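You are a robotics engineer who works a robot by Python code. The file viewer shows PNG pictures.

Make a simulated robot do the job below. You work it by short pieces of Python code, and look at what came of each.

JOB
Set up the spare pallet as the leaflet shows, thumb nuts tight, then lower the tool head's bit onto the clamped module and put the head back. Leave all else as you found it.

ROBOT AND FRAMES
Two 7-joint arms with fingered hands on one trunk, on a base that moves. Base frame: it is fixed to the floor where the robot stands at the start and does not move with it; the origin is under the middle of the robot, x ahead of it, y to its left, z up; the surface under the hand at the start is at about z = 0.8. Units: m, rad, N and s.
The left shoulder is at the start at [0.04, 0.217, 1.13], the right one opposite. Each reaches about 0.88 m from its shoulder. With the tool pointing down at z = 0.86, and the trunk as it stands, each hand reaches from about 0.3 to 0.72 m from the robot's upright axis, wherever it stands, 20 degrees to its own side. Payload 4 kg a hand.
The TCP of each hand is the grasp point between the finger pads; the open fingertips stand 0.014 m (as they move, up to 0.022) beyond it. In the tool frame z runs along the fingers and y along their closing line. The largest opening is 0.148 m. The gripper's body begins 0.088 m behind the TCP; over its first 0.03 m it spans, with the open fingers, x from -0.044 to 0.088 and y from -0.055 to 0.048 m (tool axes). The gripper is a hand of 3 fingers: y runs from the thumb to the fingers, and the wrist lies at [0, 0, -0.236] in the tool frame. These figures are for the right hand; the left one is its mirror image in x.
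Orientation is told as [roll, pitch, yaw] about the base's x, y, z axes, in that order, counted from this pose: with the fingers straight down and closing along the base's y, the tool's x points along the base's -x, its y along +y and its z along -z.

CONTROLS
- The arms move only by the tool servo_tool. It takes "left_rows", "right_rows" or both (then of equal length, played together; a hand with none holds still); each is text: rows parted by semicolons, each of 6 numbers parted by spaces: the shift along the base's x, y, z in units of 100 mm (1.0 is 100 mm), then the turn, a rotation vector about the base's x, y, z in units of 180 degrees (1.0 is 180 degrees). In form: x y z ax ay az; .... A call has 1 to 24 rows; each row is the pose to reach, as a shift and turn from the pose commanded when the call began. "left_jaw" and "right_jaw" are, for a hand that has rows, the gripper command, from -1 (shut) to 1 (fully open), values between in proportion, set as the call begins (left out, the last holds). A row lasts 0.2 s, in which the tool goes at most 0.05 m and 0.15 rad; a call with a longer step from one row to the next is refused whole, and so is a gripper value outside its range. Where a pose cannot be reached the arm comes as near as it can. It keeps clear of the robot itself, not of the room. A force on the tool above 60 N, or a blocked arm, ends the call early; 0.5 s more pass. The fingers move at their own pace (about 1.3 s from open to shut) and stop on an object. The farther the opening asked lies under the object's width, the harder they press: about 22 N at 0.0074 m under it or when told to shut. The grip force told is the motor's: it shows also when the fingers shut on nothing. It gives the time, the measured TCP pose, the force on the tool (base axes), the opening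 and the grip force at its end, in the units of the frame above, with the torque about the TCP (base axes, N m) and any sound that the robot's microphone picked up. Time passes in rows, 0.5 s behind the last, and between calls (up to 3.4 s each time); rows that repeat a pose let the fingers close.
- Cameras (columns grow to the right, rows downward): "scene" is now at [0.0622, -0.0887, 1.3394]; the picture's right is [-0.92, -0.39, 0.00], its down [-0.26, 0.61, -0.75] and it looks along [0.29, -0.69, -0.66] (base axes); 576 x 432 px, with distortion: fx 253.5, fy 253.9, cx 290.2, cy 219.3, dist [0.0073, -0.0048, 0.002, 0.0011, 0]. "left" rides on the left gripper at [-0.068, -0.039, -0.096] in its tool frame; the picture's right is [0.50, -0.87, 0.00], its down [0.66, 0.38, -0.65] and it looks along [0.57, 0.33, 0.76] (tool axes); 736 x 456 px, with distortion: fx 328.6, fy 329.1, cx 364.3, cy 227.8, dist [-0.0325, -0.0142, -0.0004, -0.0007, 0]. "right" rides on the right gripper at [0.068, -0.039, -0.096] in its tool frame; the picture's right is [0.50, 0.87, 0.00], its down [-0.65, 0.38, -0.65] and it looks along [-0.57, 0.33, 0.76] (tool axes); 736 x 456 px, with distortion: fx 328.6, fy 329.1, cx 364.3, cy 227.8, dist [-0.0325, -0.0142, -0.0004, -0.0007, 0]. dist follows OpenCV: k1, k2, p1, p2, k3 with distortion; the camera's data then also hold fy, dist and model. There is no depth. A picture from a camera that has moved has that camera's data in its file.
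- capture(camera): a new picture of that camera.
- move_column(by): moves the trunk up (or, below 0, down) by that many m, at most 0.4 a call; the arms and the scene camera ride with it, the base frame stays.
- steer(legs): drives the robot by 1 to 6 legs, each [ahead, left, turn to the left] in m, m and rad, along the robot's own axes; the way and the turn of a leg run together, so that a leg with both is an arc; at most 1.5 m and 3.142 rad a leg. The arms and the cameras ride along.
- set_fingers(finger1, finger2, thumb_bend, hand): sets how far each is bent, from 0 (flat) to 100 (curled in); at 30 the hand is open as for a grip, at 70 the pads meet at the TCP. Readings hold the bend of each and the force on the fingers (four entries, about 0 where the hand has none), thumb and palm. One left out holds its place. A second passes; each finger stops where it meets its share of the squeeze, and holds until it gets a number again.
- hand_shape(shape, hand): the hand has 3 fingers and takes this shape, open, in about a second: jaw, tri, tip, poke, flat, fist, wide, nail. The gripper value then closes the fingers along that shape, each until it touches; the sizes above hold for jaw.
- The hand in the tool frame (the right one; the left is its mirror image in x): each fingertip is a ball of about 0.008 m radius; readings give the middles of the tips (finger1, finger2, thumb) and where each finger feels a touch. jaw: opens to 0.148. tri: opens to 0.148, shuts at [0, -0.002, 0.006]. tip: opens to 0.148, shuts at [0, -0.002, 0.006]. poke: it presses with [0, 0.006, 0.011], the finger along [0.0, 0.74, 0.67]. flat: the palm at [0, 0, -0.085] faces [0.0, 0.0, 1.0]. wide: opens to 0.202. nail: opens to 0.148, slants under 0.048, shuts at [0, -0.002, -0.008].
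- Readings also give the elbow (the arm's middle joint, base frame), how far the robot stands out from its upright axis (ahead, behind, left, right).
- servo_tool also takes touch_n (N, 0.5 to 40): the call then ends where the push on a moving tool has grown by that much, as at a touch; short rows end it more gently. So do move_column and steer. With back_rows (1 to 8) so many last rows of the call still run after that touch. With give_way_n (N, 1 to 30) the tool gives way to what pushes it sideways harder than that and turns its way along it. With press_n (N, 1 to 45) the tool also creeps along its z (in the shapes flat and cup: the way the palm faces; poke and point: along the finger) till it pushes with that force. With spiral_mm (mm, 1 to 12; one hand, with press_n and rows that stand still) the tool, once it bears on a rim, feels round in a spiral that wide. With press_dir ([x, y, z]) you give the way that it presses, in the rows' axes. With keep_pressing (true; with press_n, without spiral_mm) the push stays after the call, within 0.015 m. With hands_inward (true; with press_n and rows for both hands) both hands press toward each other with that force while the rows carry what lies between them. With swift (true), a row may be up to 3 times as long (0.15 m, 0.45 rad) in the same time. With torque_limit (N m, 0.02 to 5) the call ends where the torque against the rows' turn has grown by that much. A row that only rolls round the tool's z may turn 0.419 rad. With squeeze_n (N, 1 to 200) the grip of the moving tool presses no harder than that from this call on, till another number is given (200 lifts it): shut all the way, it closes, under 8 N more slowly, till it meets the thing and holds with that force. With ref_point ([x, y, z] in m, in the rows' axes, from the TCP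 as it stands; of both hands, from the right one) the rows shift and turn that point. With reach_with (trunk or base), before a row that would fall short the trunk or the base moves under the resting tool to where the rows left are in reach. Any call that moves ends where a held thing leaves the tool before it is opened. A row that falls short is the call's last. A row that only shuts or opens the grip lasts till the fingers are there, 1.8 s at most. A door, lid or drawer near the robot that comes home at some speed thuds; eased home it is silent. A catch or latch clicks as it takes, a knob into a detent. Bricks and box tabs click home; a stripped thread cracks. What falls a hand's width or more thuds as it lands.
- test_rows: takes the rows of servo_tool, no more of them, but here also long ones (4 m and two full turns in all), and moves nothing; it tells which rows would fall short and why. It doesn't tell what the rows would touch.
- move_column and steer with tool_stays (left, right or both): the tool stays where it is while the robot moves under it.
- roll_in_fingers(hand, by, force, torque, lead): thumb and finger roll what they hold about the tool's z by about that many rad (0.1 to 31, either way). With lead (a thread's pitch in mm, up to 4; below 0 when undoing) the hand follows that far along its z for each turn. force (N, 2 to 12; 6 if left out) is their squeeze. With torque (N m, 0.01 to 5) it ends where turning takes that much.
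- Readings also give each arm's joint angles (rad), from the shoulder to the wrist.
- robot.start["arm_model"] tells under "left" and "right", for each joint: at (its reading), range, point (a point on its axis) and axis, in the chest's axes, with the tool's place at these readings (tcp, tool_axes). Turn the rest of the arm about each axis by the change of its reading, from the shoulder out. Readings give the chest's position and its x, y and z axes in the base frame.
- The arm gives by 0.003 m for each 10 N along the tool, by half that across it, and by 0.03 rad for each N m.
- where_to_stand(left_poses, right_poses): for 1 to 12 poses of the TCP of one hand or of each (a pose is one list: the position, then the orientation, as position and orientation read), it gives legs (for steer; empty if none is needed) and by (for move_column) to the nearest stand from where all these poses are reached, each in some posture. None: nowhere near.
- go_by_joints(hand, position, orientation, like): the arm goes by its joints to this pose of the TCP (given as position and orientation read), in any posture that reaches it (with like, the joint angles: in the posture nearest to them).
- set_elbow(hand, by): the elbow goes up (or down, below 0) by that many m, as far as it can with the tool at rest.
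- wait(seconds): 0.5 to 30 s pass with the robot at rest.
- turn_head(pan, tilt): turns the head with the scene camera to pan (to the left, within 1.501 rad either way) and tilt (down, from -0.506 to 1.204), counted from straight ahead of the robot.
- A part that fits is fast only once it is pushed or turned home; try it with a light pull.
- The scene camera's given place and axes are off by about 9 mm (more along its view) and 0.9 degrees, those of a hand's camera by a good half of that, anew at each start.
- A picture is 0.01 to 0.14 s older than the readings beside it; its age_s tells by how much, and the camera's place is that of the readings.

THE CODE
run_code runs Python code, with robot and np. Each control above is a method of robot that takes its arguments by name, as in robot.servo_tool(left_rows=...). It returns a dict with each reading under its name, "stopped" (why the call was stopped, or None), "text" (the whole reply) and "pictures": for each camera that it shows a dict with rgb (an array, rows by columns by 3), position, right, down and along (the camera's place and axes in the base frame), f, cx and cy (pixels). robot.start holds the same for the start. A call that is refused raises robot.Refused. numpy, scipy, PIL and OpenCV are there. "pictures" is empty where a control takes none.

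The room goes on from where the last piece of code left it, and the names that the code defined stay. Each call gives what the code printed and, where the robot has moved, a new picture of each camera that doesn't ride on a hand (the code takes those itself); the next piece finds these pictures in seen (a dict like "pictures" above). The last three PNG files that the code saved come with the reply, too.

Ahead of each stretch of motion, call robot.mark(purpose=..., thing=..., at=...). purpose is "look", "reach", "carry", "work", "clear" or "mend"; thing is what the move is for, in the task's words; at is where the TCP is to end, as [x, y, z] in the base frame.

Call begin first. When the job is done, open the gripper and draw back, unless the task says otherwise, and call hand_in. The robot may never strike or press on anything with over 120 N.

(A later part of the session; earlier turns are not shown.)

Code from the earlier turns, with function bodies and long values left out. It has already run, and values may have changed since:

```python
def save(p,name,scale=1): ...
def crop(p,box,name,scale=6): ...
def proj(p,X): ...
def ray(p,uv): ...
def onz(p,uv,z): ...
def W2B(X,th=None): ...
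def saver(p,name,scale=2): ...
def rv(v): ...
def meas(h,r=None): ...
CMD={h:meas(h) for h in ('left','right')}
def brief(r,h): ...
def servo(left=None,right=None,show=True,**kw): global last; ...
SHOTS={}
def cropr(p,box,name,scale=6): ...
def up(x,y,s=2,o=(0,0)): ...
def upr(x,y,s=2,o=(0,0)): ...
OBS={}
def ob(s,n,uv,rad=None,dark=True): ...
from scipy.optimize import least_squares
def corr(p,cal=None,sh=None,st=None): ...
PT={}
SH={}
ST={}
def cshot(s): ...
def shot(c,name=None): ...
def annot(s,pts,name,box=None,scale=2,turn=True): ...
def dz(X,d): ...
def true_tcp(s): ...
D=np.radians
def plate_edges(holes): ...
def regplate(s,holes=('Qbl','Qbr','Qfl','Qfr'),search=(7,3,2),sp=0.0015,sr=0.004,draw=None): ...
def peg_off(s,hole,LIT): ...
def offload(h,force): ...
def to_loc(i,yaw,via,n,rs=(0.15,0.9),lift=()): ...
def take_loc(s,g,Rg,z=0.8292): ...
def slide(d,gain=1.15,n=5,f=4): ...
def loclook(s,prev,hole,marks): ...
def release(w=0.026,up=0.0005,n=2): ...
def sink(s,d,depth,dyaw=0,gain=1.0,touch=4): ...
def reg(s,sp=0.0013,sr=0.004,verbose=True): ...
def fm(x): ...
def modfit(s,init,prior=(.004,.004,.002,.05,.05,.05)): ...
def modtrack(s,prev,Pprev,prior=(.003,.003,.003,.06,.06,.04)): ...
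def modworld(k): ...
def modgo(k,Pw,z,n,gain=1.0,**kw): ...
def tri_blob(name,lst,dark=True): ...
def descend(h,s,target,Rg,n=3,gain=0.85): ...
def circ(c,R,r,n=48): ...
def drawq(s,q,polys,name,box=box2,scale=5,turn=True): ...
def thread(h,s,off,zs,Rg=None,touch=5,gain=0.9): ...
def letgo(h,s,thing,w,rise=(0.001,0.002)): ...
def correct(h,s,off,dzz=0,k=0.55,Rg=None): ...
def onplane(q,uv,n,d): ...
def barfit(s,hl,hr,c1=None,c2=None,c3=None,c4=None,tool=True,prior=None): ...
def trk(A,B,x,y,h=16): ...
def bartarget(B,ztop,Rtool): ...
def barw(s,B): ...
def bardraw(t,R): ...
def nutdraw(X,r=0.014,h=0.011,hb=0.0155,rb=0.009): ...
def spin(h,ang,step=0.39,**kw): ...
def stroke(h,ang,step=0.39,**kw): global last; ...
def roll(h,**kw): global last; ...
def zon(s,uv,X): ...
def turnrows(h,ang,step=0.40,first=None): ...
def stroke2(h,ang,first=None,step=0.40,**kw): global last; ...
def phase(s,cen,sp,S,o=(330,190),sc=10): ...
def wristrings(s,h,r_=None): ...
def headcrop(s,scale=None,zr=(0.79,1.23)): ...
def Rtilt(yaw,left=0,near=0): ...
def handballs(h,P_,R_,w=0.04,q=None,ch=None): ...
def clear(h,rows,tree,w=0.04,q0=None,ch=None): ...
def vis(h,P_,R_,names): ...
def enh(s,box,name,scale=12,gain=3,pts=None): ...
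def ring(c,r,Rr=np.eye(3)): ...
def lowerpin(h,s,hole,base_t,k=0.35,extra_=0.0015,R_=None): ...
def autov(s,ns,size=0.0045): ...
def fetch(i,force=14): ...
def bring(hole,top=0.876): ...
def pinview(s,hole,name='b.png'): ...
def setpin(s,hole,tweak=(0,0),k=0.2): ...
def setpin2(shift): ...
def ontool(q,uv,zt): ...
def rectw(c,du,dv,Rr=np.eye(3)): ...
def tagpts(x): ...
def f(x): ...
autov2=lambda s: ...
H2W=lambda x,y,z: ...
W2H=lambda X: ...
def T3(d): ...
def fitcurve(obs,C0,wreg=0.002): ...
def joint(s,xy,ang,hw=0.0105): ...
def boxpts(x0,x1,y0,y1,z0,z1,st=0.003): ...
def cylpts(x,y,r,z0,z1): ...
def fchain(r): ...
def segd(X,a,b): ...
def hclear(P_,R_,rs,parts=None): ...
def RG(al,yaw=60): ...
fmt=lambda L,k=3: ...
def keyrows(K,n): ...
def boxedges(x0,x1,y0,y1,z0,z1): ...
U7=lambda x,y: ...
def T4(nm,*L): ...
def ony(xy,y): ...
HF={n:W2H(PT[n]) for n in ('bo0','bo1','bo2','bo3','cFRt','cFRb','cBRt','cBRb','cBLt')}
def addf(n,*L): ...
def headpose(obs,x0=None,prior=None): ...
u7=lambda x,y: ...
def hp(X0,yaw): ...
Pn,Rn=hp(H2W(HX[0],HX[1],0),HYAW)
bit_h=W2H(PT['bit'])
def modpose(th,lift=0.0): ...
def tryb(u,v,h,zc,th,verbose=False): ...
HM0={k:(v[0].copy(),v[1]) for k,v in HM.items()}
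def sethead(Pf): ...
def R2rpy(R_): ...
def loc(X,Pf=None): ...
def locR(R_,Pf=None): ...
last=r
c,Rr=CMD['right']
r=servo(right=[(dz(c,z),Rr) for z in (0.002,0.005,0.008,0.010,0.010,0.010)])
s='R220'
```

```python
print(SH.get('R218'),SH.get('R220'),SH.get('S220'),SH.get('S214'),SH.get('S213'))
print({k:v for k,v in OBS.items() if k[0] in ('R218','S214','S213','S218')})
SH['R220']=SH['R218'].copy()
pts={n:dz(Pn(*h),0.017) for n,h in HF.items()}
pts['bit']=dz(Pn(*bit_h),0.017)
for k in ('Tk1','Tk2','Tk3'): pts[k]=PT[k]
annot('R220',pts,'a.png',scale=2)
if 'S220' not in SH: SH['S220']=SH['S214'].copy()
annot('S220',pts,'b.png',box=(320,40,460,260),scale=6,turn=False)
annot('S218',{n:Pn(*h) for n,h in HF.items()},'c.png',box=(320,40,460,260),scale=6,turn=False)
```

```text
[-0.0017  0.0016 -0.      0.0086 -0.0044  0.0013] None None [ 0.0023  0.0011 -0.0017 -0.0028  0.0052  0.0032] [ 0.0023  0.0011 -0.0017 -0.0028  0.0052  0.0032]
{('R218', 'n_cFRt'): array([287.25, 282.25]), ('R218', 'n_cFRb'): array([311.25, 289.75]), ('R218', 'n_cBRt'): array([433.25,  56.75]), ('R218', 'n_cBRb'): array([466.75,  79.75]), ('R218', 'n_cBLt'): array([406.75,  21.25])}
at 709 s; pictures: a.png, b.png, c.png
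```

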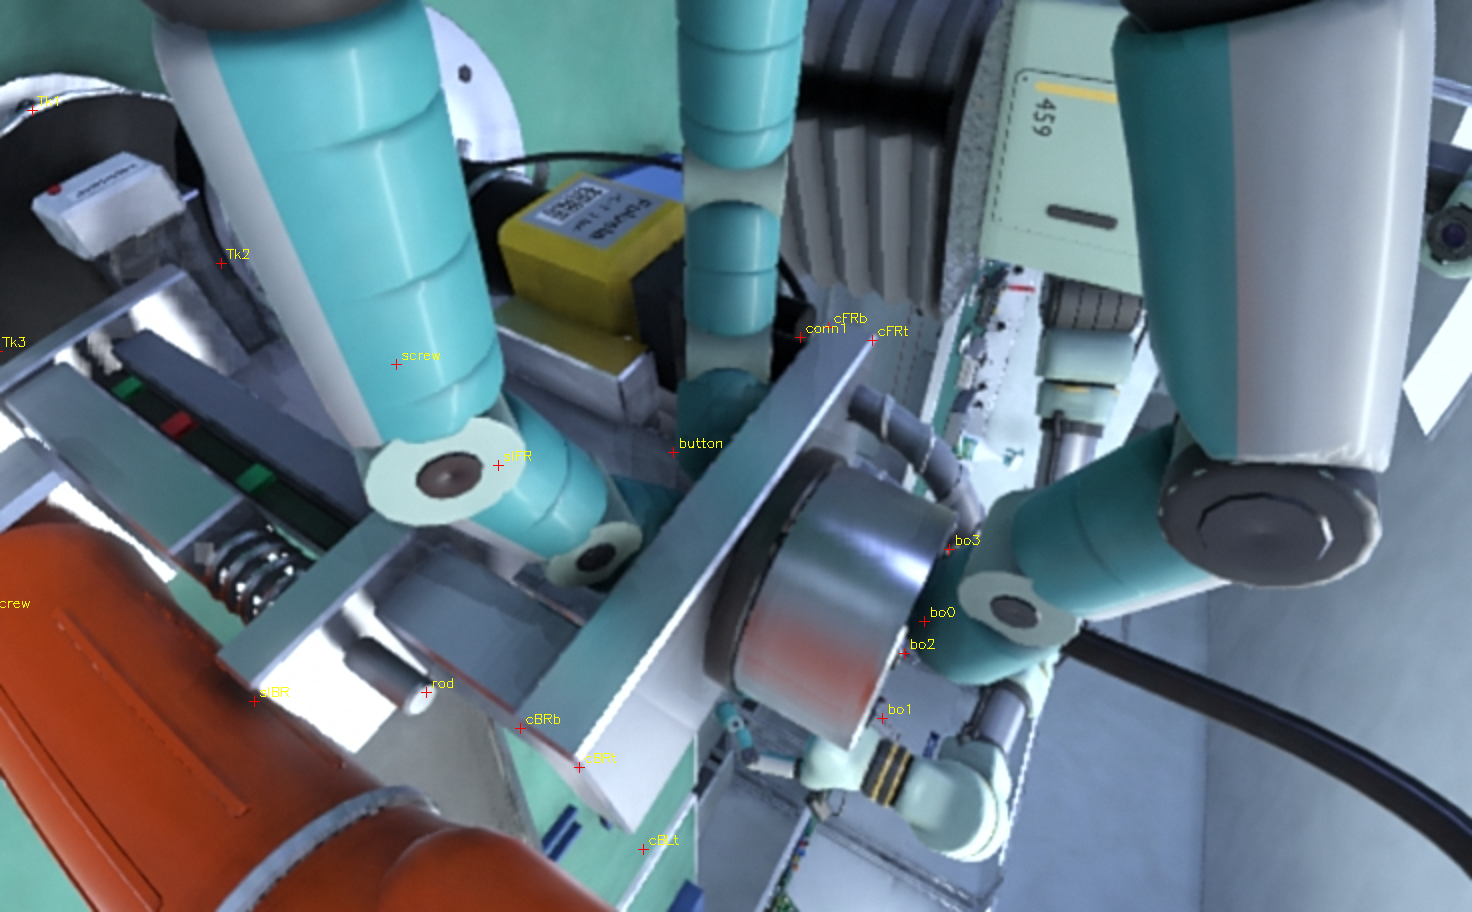

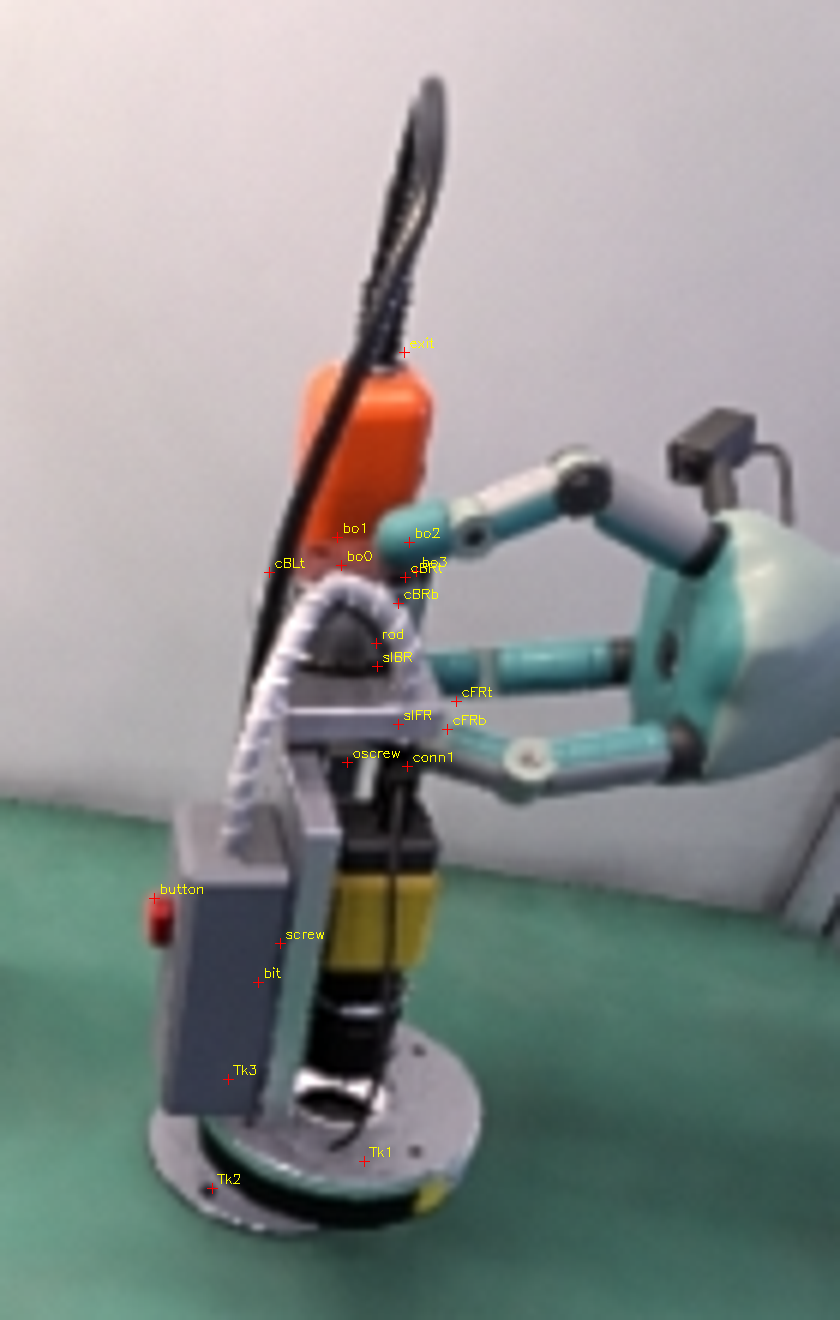

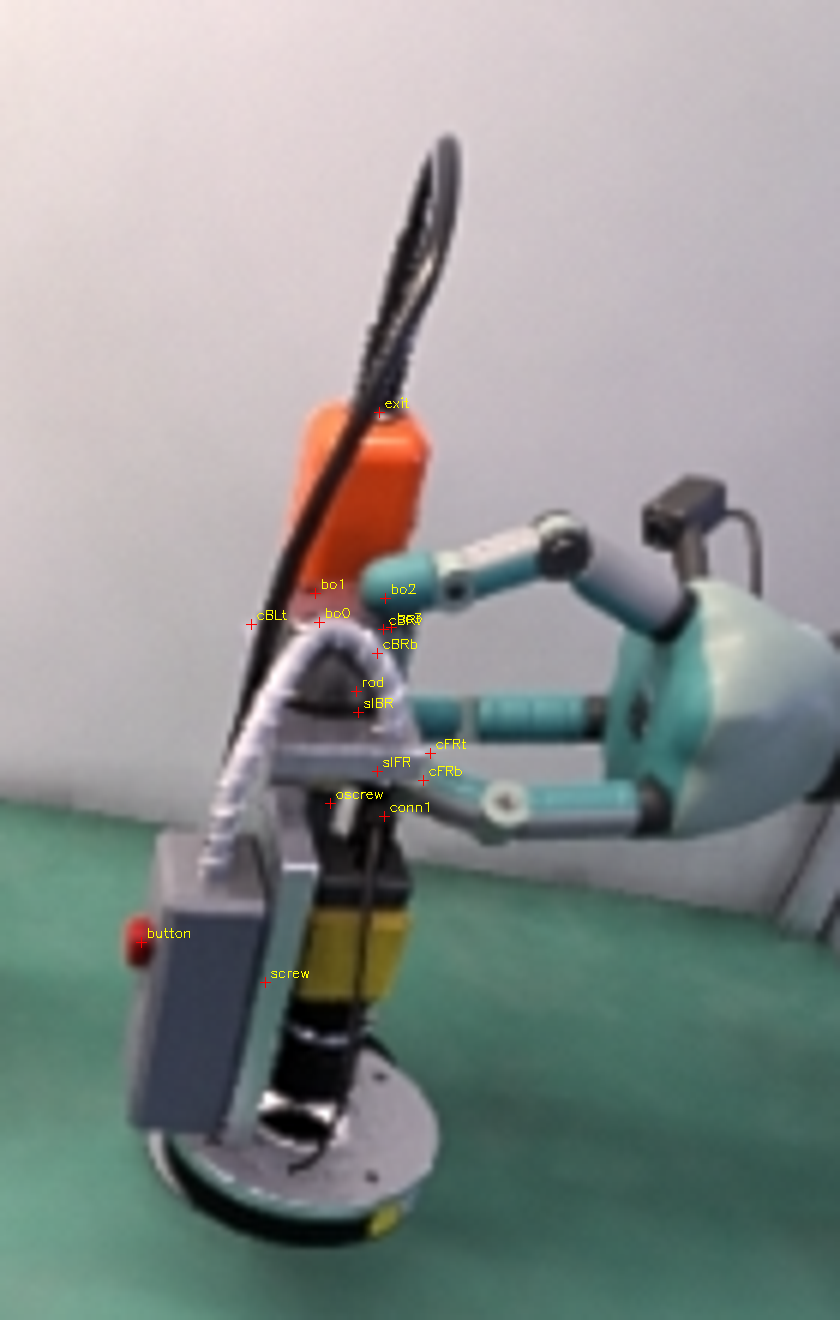

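```python
annot('R218',{n:Pn(*h) for n,h in HF.items()},'a.png',scale=2)
print(SHOTS['S218']['position'],SHOTS['S220']['position'],SHOTS['S218']['along'],SHOTS['S220']['along'],SHOTS['S214']['position'])
print([k for k in PT.keys()])
print([k for k in OBS if k[0].startswith('S2')])
```

```text
[ 0.0718 -0.5607  1.324 ] [ 0.0747 -0.5615  1.3237] [ 0.7563 -0.0885 -0.6483] [ 0.7548 -0.0881 -0.6501] [ 0.1659 -0.3604  1.5371]
['A', 'B', 'C', 'D', 'E', 'F', 'Hs', 'LbL', 'LbR', 'LfL', 'LfR', 'RbL', 'RbR', 'RfL', 'RfR', 'p1', 'p2', 's1', 's2', 'h1', 'PE', 'PF', 'Pbl', 'Pbr', 'Pfl', 'Pfr', 'Ps1', 'Ps2', 'Tk1', 'bit', 'Tk2', 'Tk3', 'Qbl', 'Qbr', 'Qfl', 'Qfr', 'K0', 'K1', 'K2', 'K3', 'K0_0', 'K0_1', 'K0_5', 'K1_0', 'K1_1', 'K1_5', 'K2_0', 'K2_1', 'K2_5', 'K3_0', 'K3_1', 'K3_5', 'T0', 'T1', 'T2', 'T3', 'Mc1', 'Mc2', 'Mb3', 'SP1', 'SP2', 'bL', 'bR', 'N2', 'TG', 'N1', 'PK', 'U0', 'U1', 'U2', 'U3', 'h2', 'hU0', 'hU1', 'hU2', 'hU3', 'disc', 'TGs', 'FLc', 'bo0', 'bo1', 'bo2', 'bo3', 'cFRt', 'cFRb', 'cBRt', 'cBRb', 'cBLt', 'n_bo0', 'n_bo1', 'n_bo2', 'n_bo3', 'n_cFRt', 'n_cFRb', 'n_cBRt', 'n_cBRb', 'n_cBLt', 'n_slFR', 'n_slBR', 'n_screw', 'n_oscrew', 'n_rod', 'n_conn1', 'n_button', 'n_exit']
[('S26', 'PE'), ('S26', 'Pfl'), ('S26', 'Pfr'), ('S26', 'Pbl'), ('S26', 'PF'), ('S25', 'PE'), ('S25', 'Pfl'), ('S25', 'Pfr'), ('S25', 'Pbl'), ('S25', 'PF'), ('S25', 'Pbr'), ('S25', 'Ps1'), ('S26', 'RfR'), ('S26', 'RfL'), ('S25', 'bit'), ('S26', 'bit'), ('S25', 'Tk1'), ('S26', 'Tk1'), ('S206', 'RbL'), ('S206', 'RbR'), ('S206', 'RfL'), ('S206', 'RfR'), ('S206', 'FLc')]
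at 709 s; pictures: a.png
```

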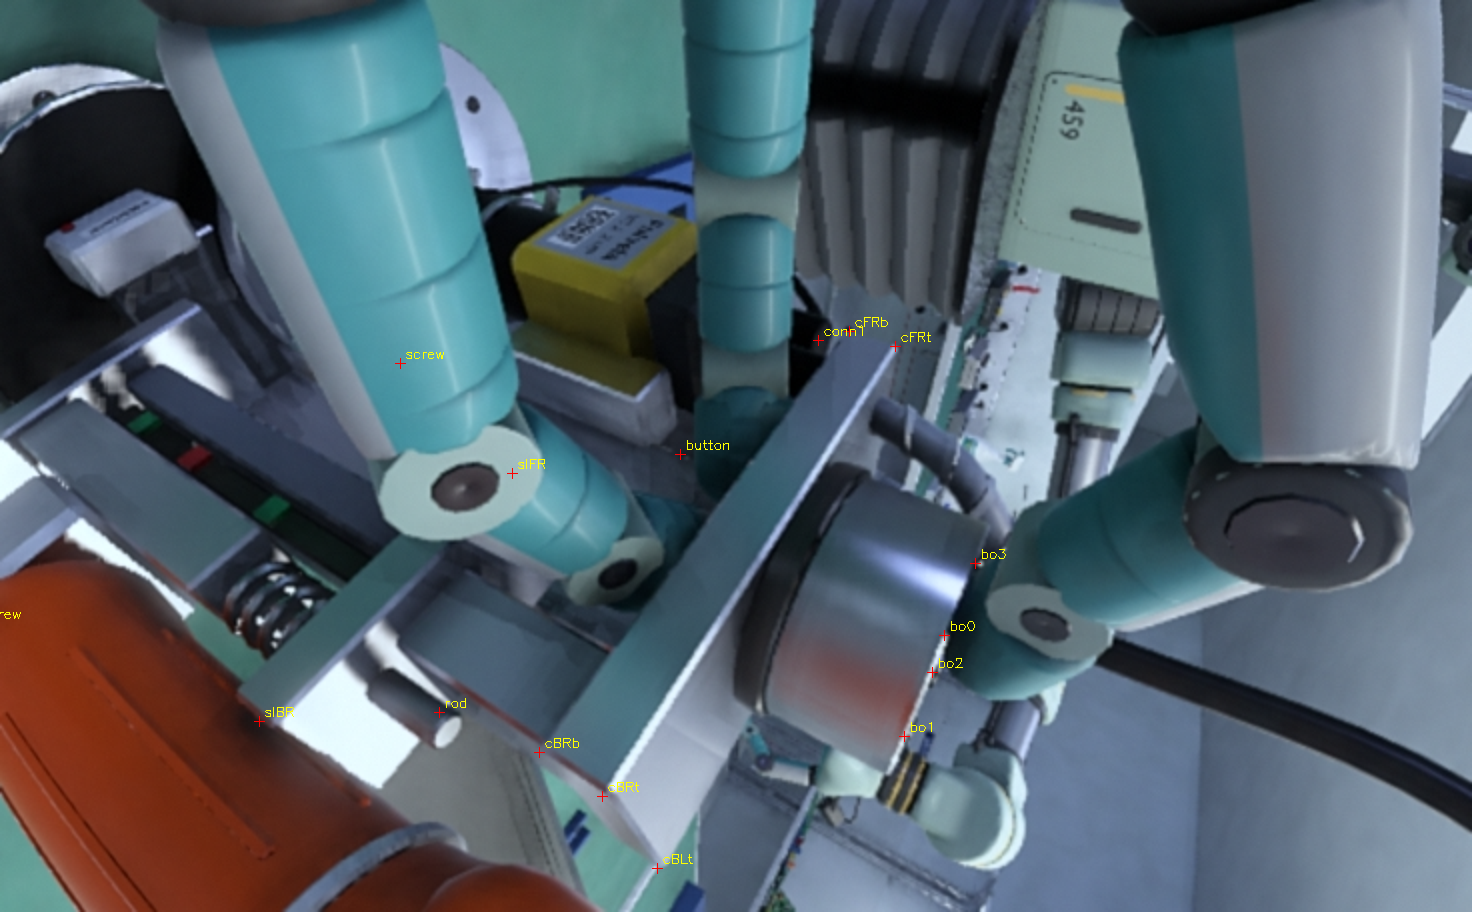

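```python
for s in ('S218','S220'):
    SH.pop(s,None)
    regplate(s,sp=0.004,sr=0.008,search=(5,3,2))
# R220: register on stand screw + background assuming same correction
def Lp(s,uv,ax,val):
    q=cshot(s); d=ray(q,uv); o=loc(q['position']); dd=locR(d[:,None])[:,0]; t=(val-o[ax])/dd[ax]; return o+t*dd
US=lambda x,y:up(x,y,6,(320,40))
tr=[('R218','R220',upr(897,346),upr(877,338),1,-0.026),('R218','R220',upr(849,331),upr(838,322),1,-0.026),
    ('R218','R220',upr(604,796),upr(578,757),1,-0.0255),('R218','R220',upr(537,751),upr(516,712),1,-0.0255),('R218','R220',upr(657,868),upr(630,832),1,0.025),
    ('R218','R220',upr(238,692),upr(218,657),1,-0.028),('R218','R220',upr(473,104),upr(464,73),2,0.876),('R218','R220',upr(67,228),upr(53,190),1,-0.035),
    ('R218','R220',upr(447,731),upr(421,698),1,-0.015),('R218','R220',upr(193,458),upr(177,426),1,-0.01),('R218','R220',upr(650,296),upr(637,269),1,-0.034),
    ('S218','S220',US(381,412),US(381,364),0,0.0866),('S218','S220',US(140,940),US(160,920),0,-0.0621),('S218','S220',US(380,1077),US(418,1050),2,0.876),
    ('S218','S220',US(372,1177),US(415,1152),2,0.876),('S218','S220',US(385,1222),US(430,1197),2,0.868),('S218','S220',US(448,137),US(432,79),0,0.07),('S218','S220',US(130,1125),US(165,1112),0,-0.085)]
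FP=[Lp(a,u,ax,v) for a,b,u,w,ax,v in tr]; print(np.round(FP,4))
o=np.array([0,0,1.0366])
def Pfit(x,h): return Pn(*(o+x[:3]+rv(x[3:6])@(np.asarray(h)-o)))
def f(x):
    p=SHOTS['R220']; cR=corr(p,None,SH['R218']+x[6:12],ST.get(p['stand'])); cS=cshot('S220')
    e=[(proj(cR if b[0]=='R' else cS,Pfit(x,h))[0]-w)/(1.2 if b[0]=='R' else 0.5) for h,(a,b,u,w,ax,v) in zip(FP,tr)]
    e.append((proj(cR,onz(cshot('R218'),upr(43,99),PT['Tk1'][2]))[0]-upr(25,103))/1.5)
    return np.r_[np.concatenate(e),x[6:9]/0.001,x[9:12]/0.005]
sol=least_squares(f,np.r_[0,0,0.017,np.zeros(9)],x_scale=0.01,loss='soft_l1'); x=sol.x
print(np.round(x[:3]*1000,1),np.round(np.degrees(x[3:6]),2),np.round(x[6:]*1000,1)); print(np.round(sol.fun,1))
X220=x.copy()
print('bit',W2B(Pfit(x,bit_h)),'was',W2B(Pn(*bit_h)))
```

```text
S218 shift [ 0.5 -0.5 -0.5  2.3  2.1 -0.8] edges [103, 0, 0, 0, 0] of 106 med 0.10 
S220 shift [ 0.3 -0.1 -0.3  1.8  1.9 -1.2] edges [108, 0, 0, 0, 0] of 112 med 0.11 
[[-0.0456 -0.026   1.0459]
 [-0.0455 -0.026   1.0352]
 [ 0.0522 -0.0255  1.0457]
 [ 0.0523 -0.0255  1.0349]
 [ 0.0516  0.025   1.0455]
 [ 0.068  -0.028   0.9948]
 [-0.0944 -0.0319  0.876 ]
 [ 0.0186 -0.035   0.833 ]
 [ 0.0558 -0.015   1.0166]
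 [ 0.0427 -0.01    0.918 ]
 [-0.0273 -0.034   0.9979]
 [ 0.0866 -0.0147  1.1134]
 [-0.0621  0.0633  0.9698]
 [-0.021  -0.0511  0.876 ]
 [-0.0825 -0.0384  0.876 ]
 [-0.099  -0.0426  0.868 ]
 [ 0.07   -0.0125  1.206 ]
 [-0.085   0.059   0.8972]]
[-1.6 -1.  15.4] [-3.26  0.65  0.61] [-0.6  0.9 -0.1  2.2 -0.2  2.2]
[-0.4  1.7  2.6  1.9  0.  -1.2  0.7 -1.8  0.4 -0.3 -1.9  1.2  0.  -0.5  0.4  0.4 -2.6  0.7  0.1  0.9  0.2 -3.1 -0.1  1.3  0.3 -0.5  0.1 -0.1 -0.1 -0.2  0.2
 -0.1  0.2 -0.  -1.3 -0.8 -0.4 -0.8 -0.6  0.9 -0.1  0.4 -0.   0.4]
bit [ 0.9332 -0.5211  0.8389] was [ 0.9347 -0.5084  0.8233]
at 709 s; pictures: none, as the robot has not moved
```

```python
saver(SHOTS['R216'],'a.png',2); saver(SHOTS['R215'],'b.png',2)
for s in ('S25','S26'):
    q=cshot(s); uv=proj(q,H2W(0,0,0.93))[0]; print(s,uv,W2B(q['position']))
q=cshot('S25'); uv=proj(q,H2W(0,0,0.93))[0]
crop(q,(int(uv[0]-70),int(uv[1]-70),int(uv[0]+70),int(uv[1]+60)),'c.png',8)
print({k:(np.round(W2H(v[0]).min(0),3),np.round(W2H(v[0]).max(0),3),v[1]) for k,v in HM0.items()} if False else list(HM0.keys()))
```

```text
S25 [212.2179 203.9941] [ 0.5348 -1.1226  1.3308]
S26 [270.0052 184.9959] [ 0.5781 -1.0494  1.3253]
['cable', 'hose', 'flange', 'plate', 'orange', 'post', 'slide', 'column', 'camera']
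at 709 s; pictures: a.png, b.png, c.png
```

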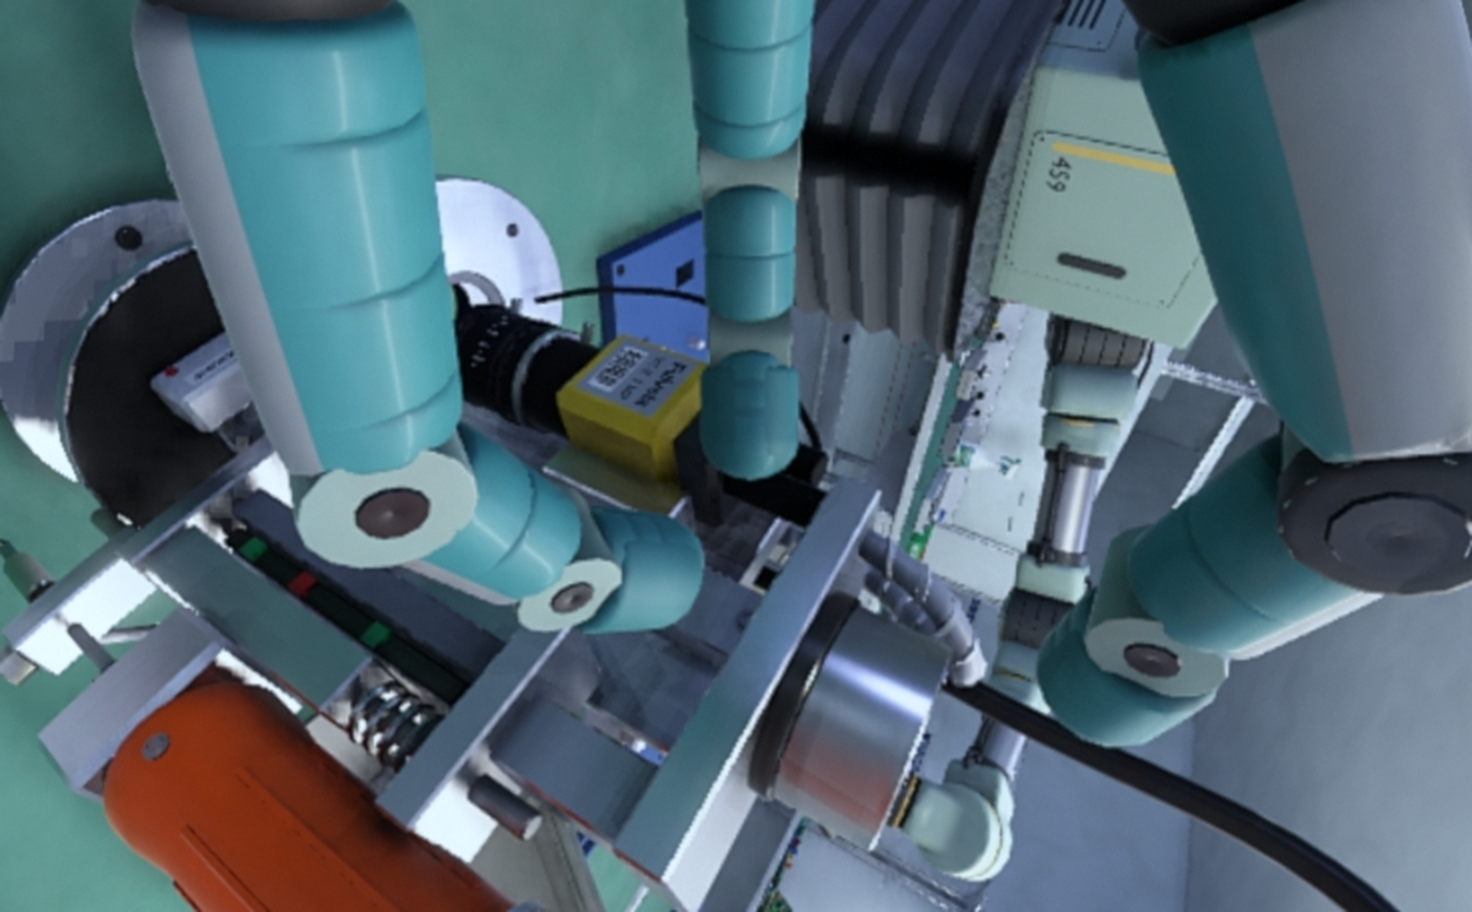

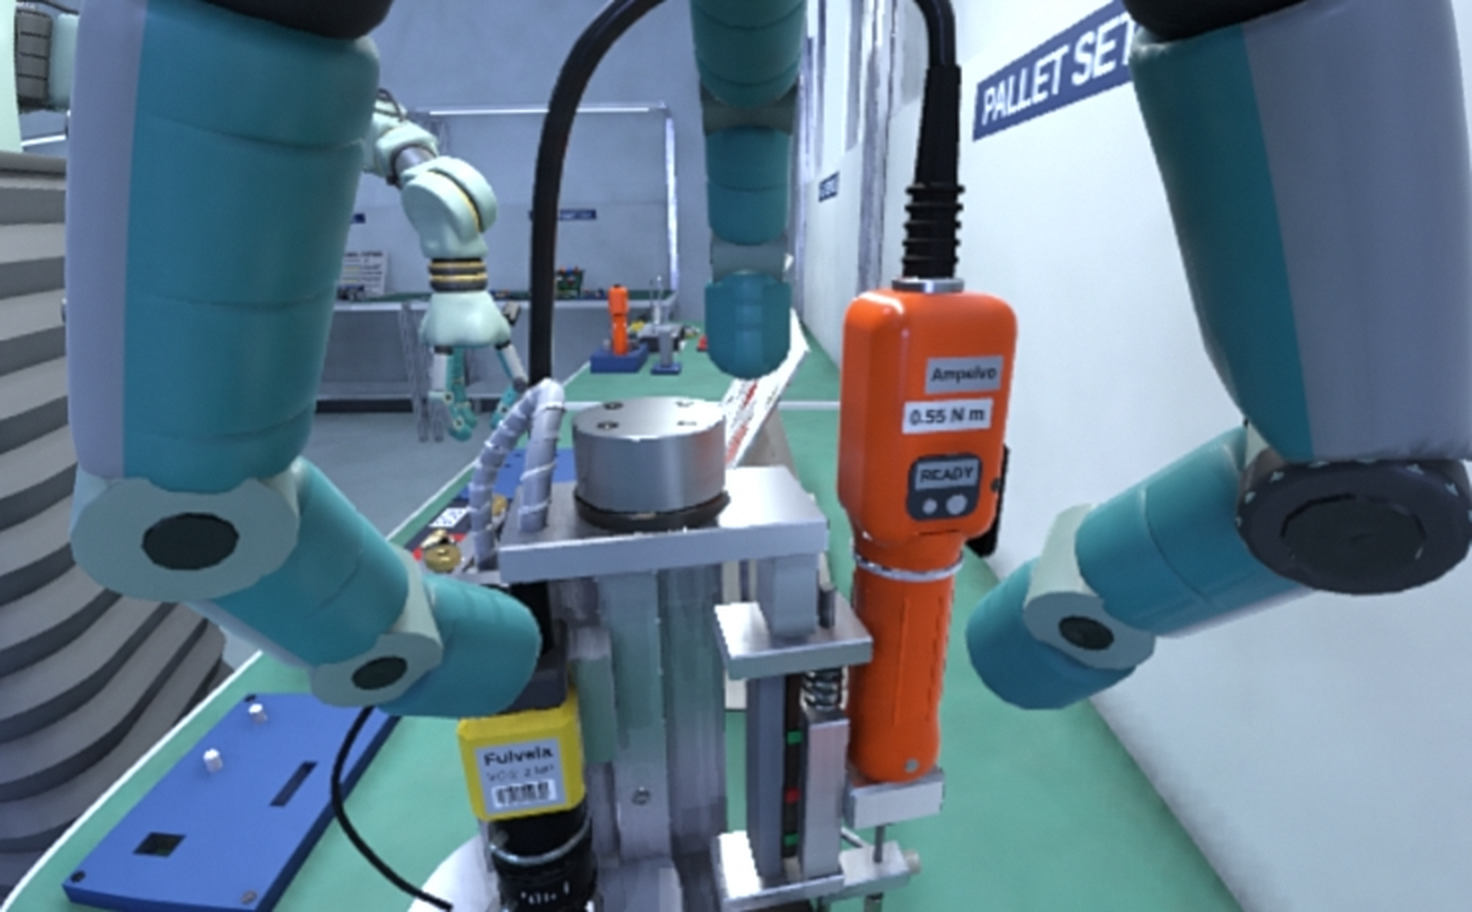

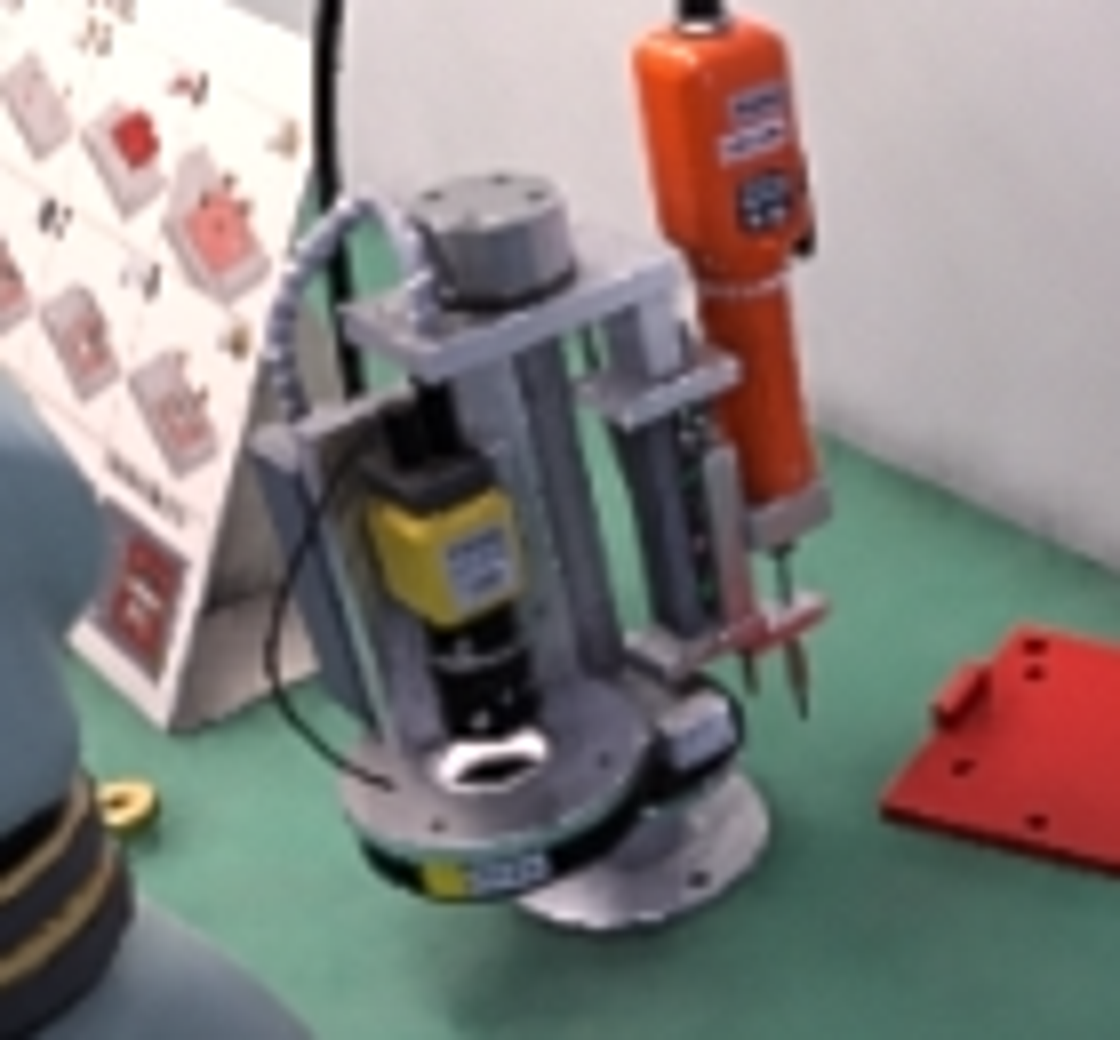

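```python
ob('L220','LfR',upr(966,790),11) if False else None
SH['L220']=SH['L204'].copy()
regplate('L220',sp=0.004,sr=0.008)
annot('L220',{'disc':PT['disc'],'N1':PT['N1'],'N2':PT['N2'],'LfR':PT['LfR']},'a.png',box=(200,60,370,220),scale=8)
print({k:W2B(PT[k]) for k in ('disc','N1','N2','Mc1','Mc2','Mb3','bL','bR','LfR')})
print(W2B(cshot('L220')['position']))
# best top views of the module
c=[]
for s,p in SHOTS.items():
    if p['cam']=='scene': continue
    try: k=int(''.join(ch for ch in s if ch.isdigit()))
    except: continue
    if k<150: continue
    q=cshot(s); uv=proj(q,PT['disc'])[0]
    if 20<uv[0]<716 and 20<uv[1]<436: c.append((round(float(np.linalg.norm(PT['disc']-q['position'])),3),s,np.round(uv)))
print(sorted(c,key=lambda t:t[0])[:20])
```

```text
L220 shift [-1.2 -1.6 -0.1  2.  -1.3 -0.9] edges [71, 0, 0, 0, 0] of 73 med 0.17 
{'disc': array([ 0.598 , -0.1645,  0.8565]), 'N1': array([0.9128, 0.1498, 0.8154]), 'N2': array([ 0.7269, -0.3604,  0.8154]), 'Mc1': array([ 0.649 , -0.5514,  0.8103]), 'Mc2': array([ 0.6271, -0.4934,  0.8103]), 'Mb3': array([ 0.5685, -0.5816,  0.8003]), 'bL': array([ 0.5992, -0.3443,  0.822 ]), 'bR': array([ 0.5991, -0.4602,  0.8223]), 'LfR': array([0.5163, 0.07  , 0.8143])}
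[0.5986 0.0956 1.0204]
[(0.121, 'R151', array([512.,  65.])), (0.122, 'R150', array([512.,  61.])), (0.126, 'L163', array([447.,  28.])), (0.133, 'L162', array([242.,  47.])), (0.134, 'L167', array([236.,  66.])), (0.136, 'L166', array([209.,  65.])), (0.137, 'L160', array([238.,  64.])), (0.138, 'L161', array([238.,  68.])), (0.163, 'L159', array([221., 168.])), (0.168, 'L173', array([497., 210.])), (0.171, 'R203', array([185., 355.])), (0.173, 'R202', array([186., 348.])), (0.175, 'L158', array([240., 191.])), (0.176, 'L171', array([457., 247.])), (0.176, 'R201', array([188., 333.])), (0.18, 'R200', array([182., 321.])), (0.181, 'L170', array([438., 261.])), (0.183, 'L157', array([249., 175.])), (0.183, 'L172', array([450., 256.])), (0.183, 'L188', array([709., 264.]))]
at 709 s; pictures: a.png
```

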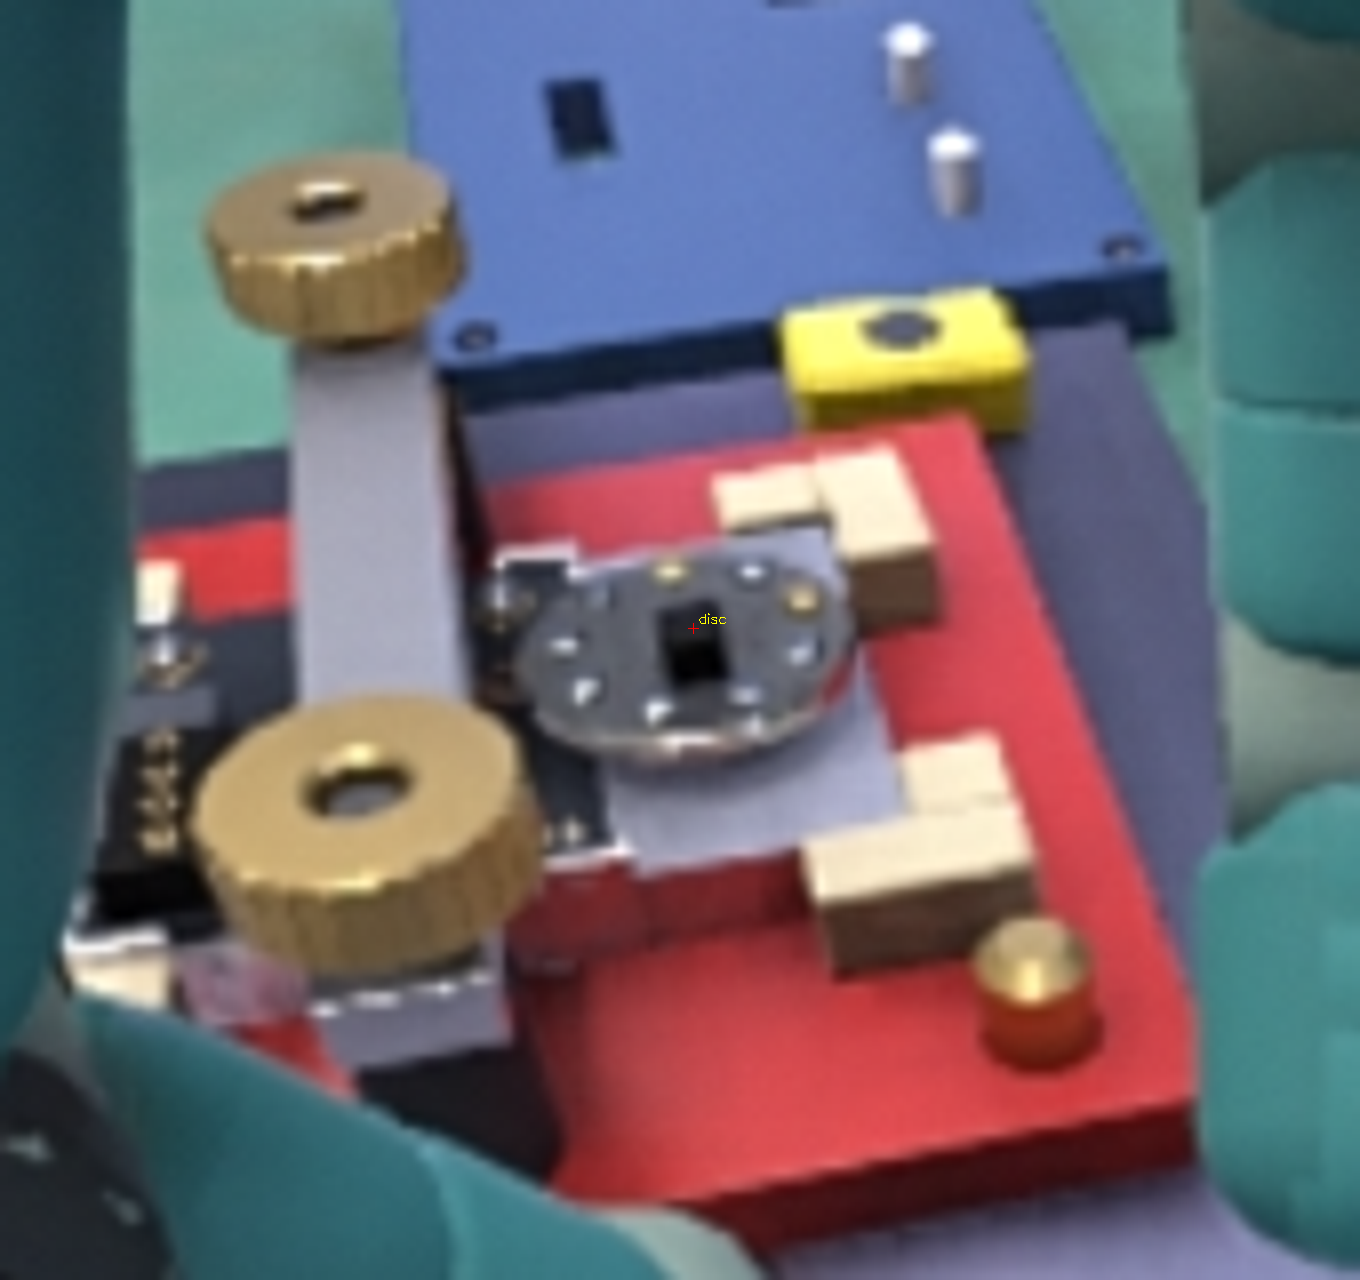

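```python
def around(s,X,r,name,sc):
    q=cshot(s); uv=proj(q,X)[0]; u=np.array([735,455])-uv
    annot(s,{'d':PT['disc']},name,box=(int(u[0]-r),int(u[1]-r),int(u[0]+r),int(u[1]+r)),scale=sc)
around('R151',PT['disc'],130,'a.png',4); around('L173',PT['disc'],110,'b.png',5); around('R203',PT['disc'],110,'c.png',5)
```

```text
at 709 s; pictures: a.png, b.png, c.png
```

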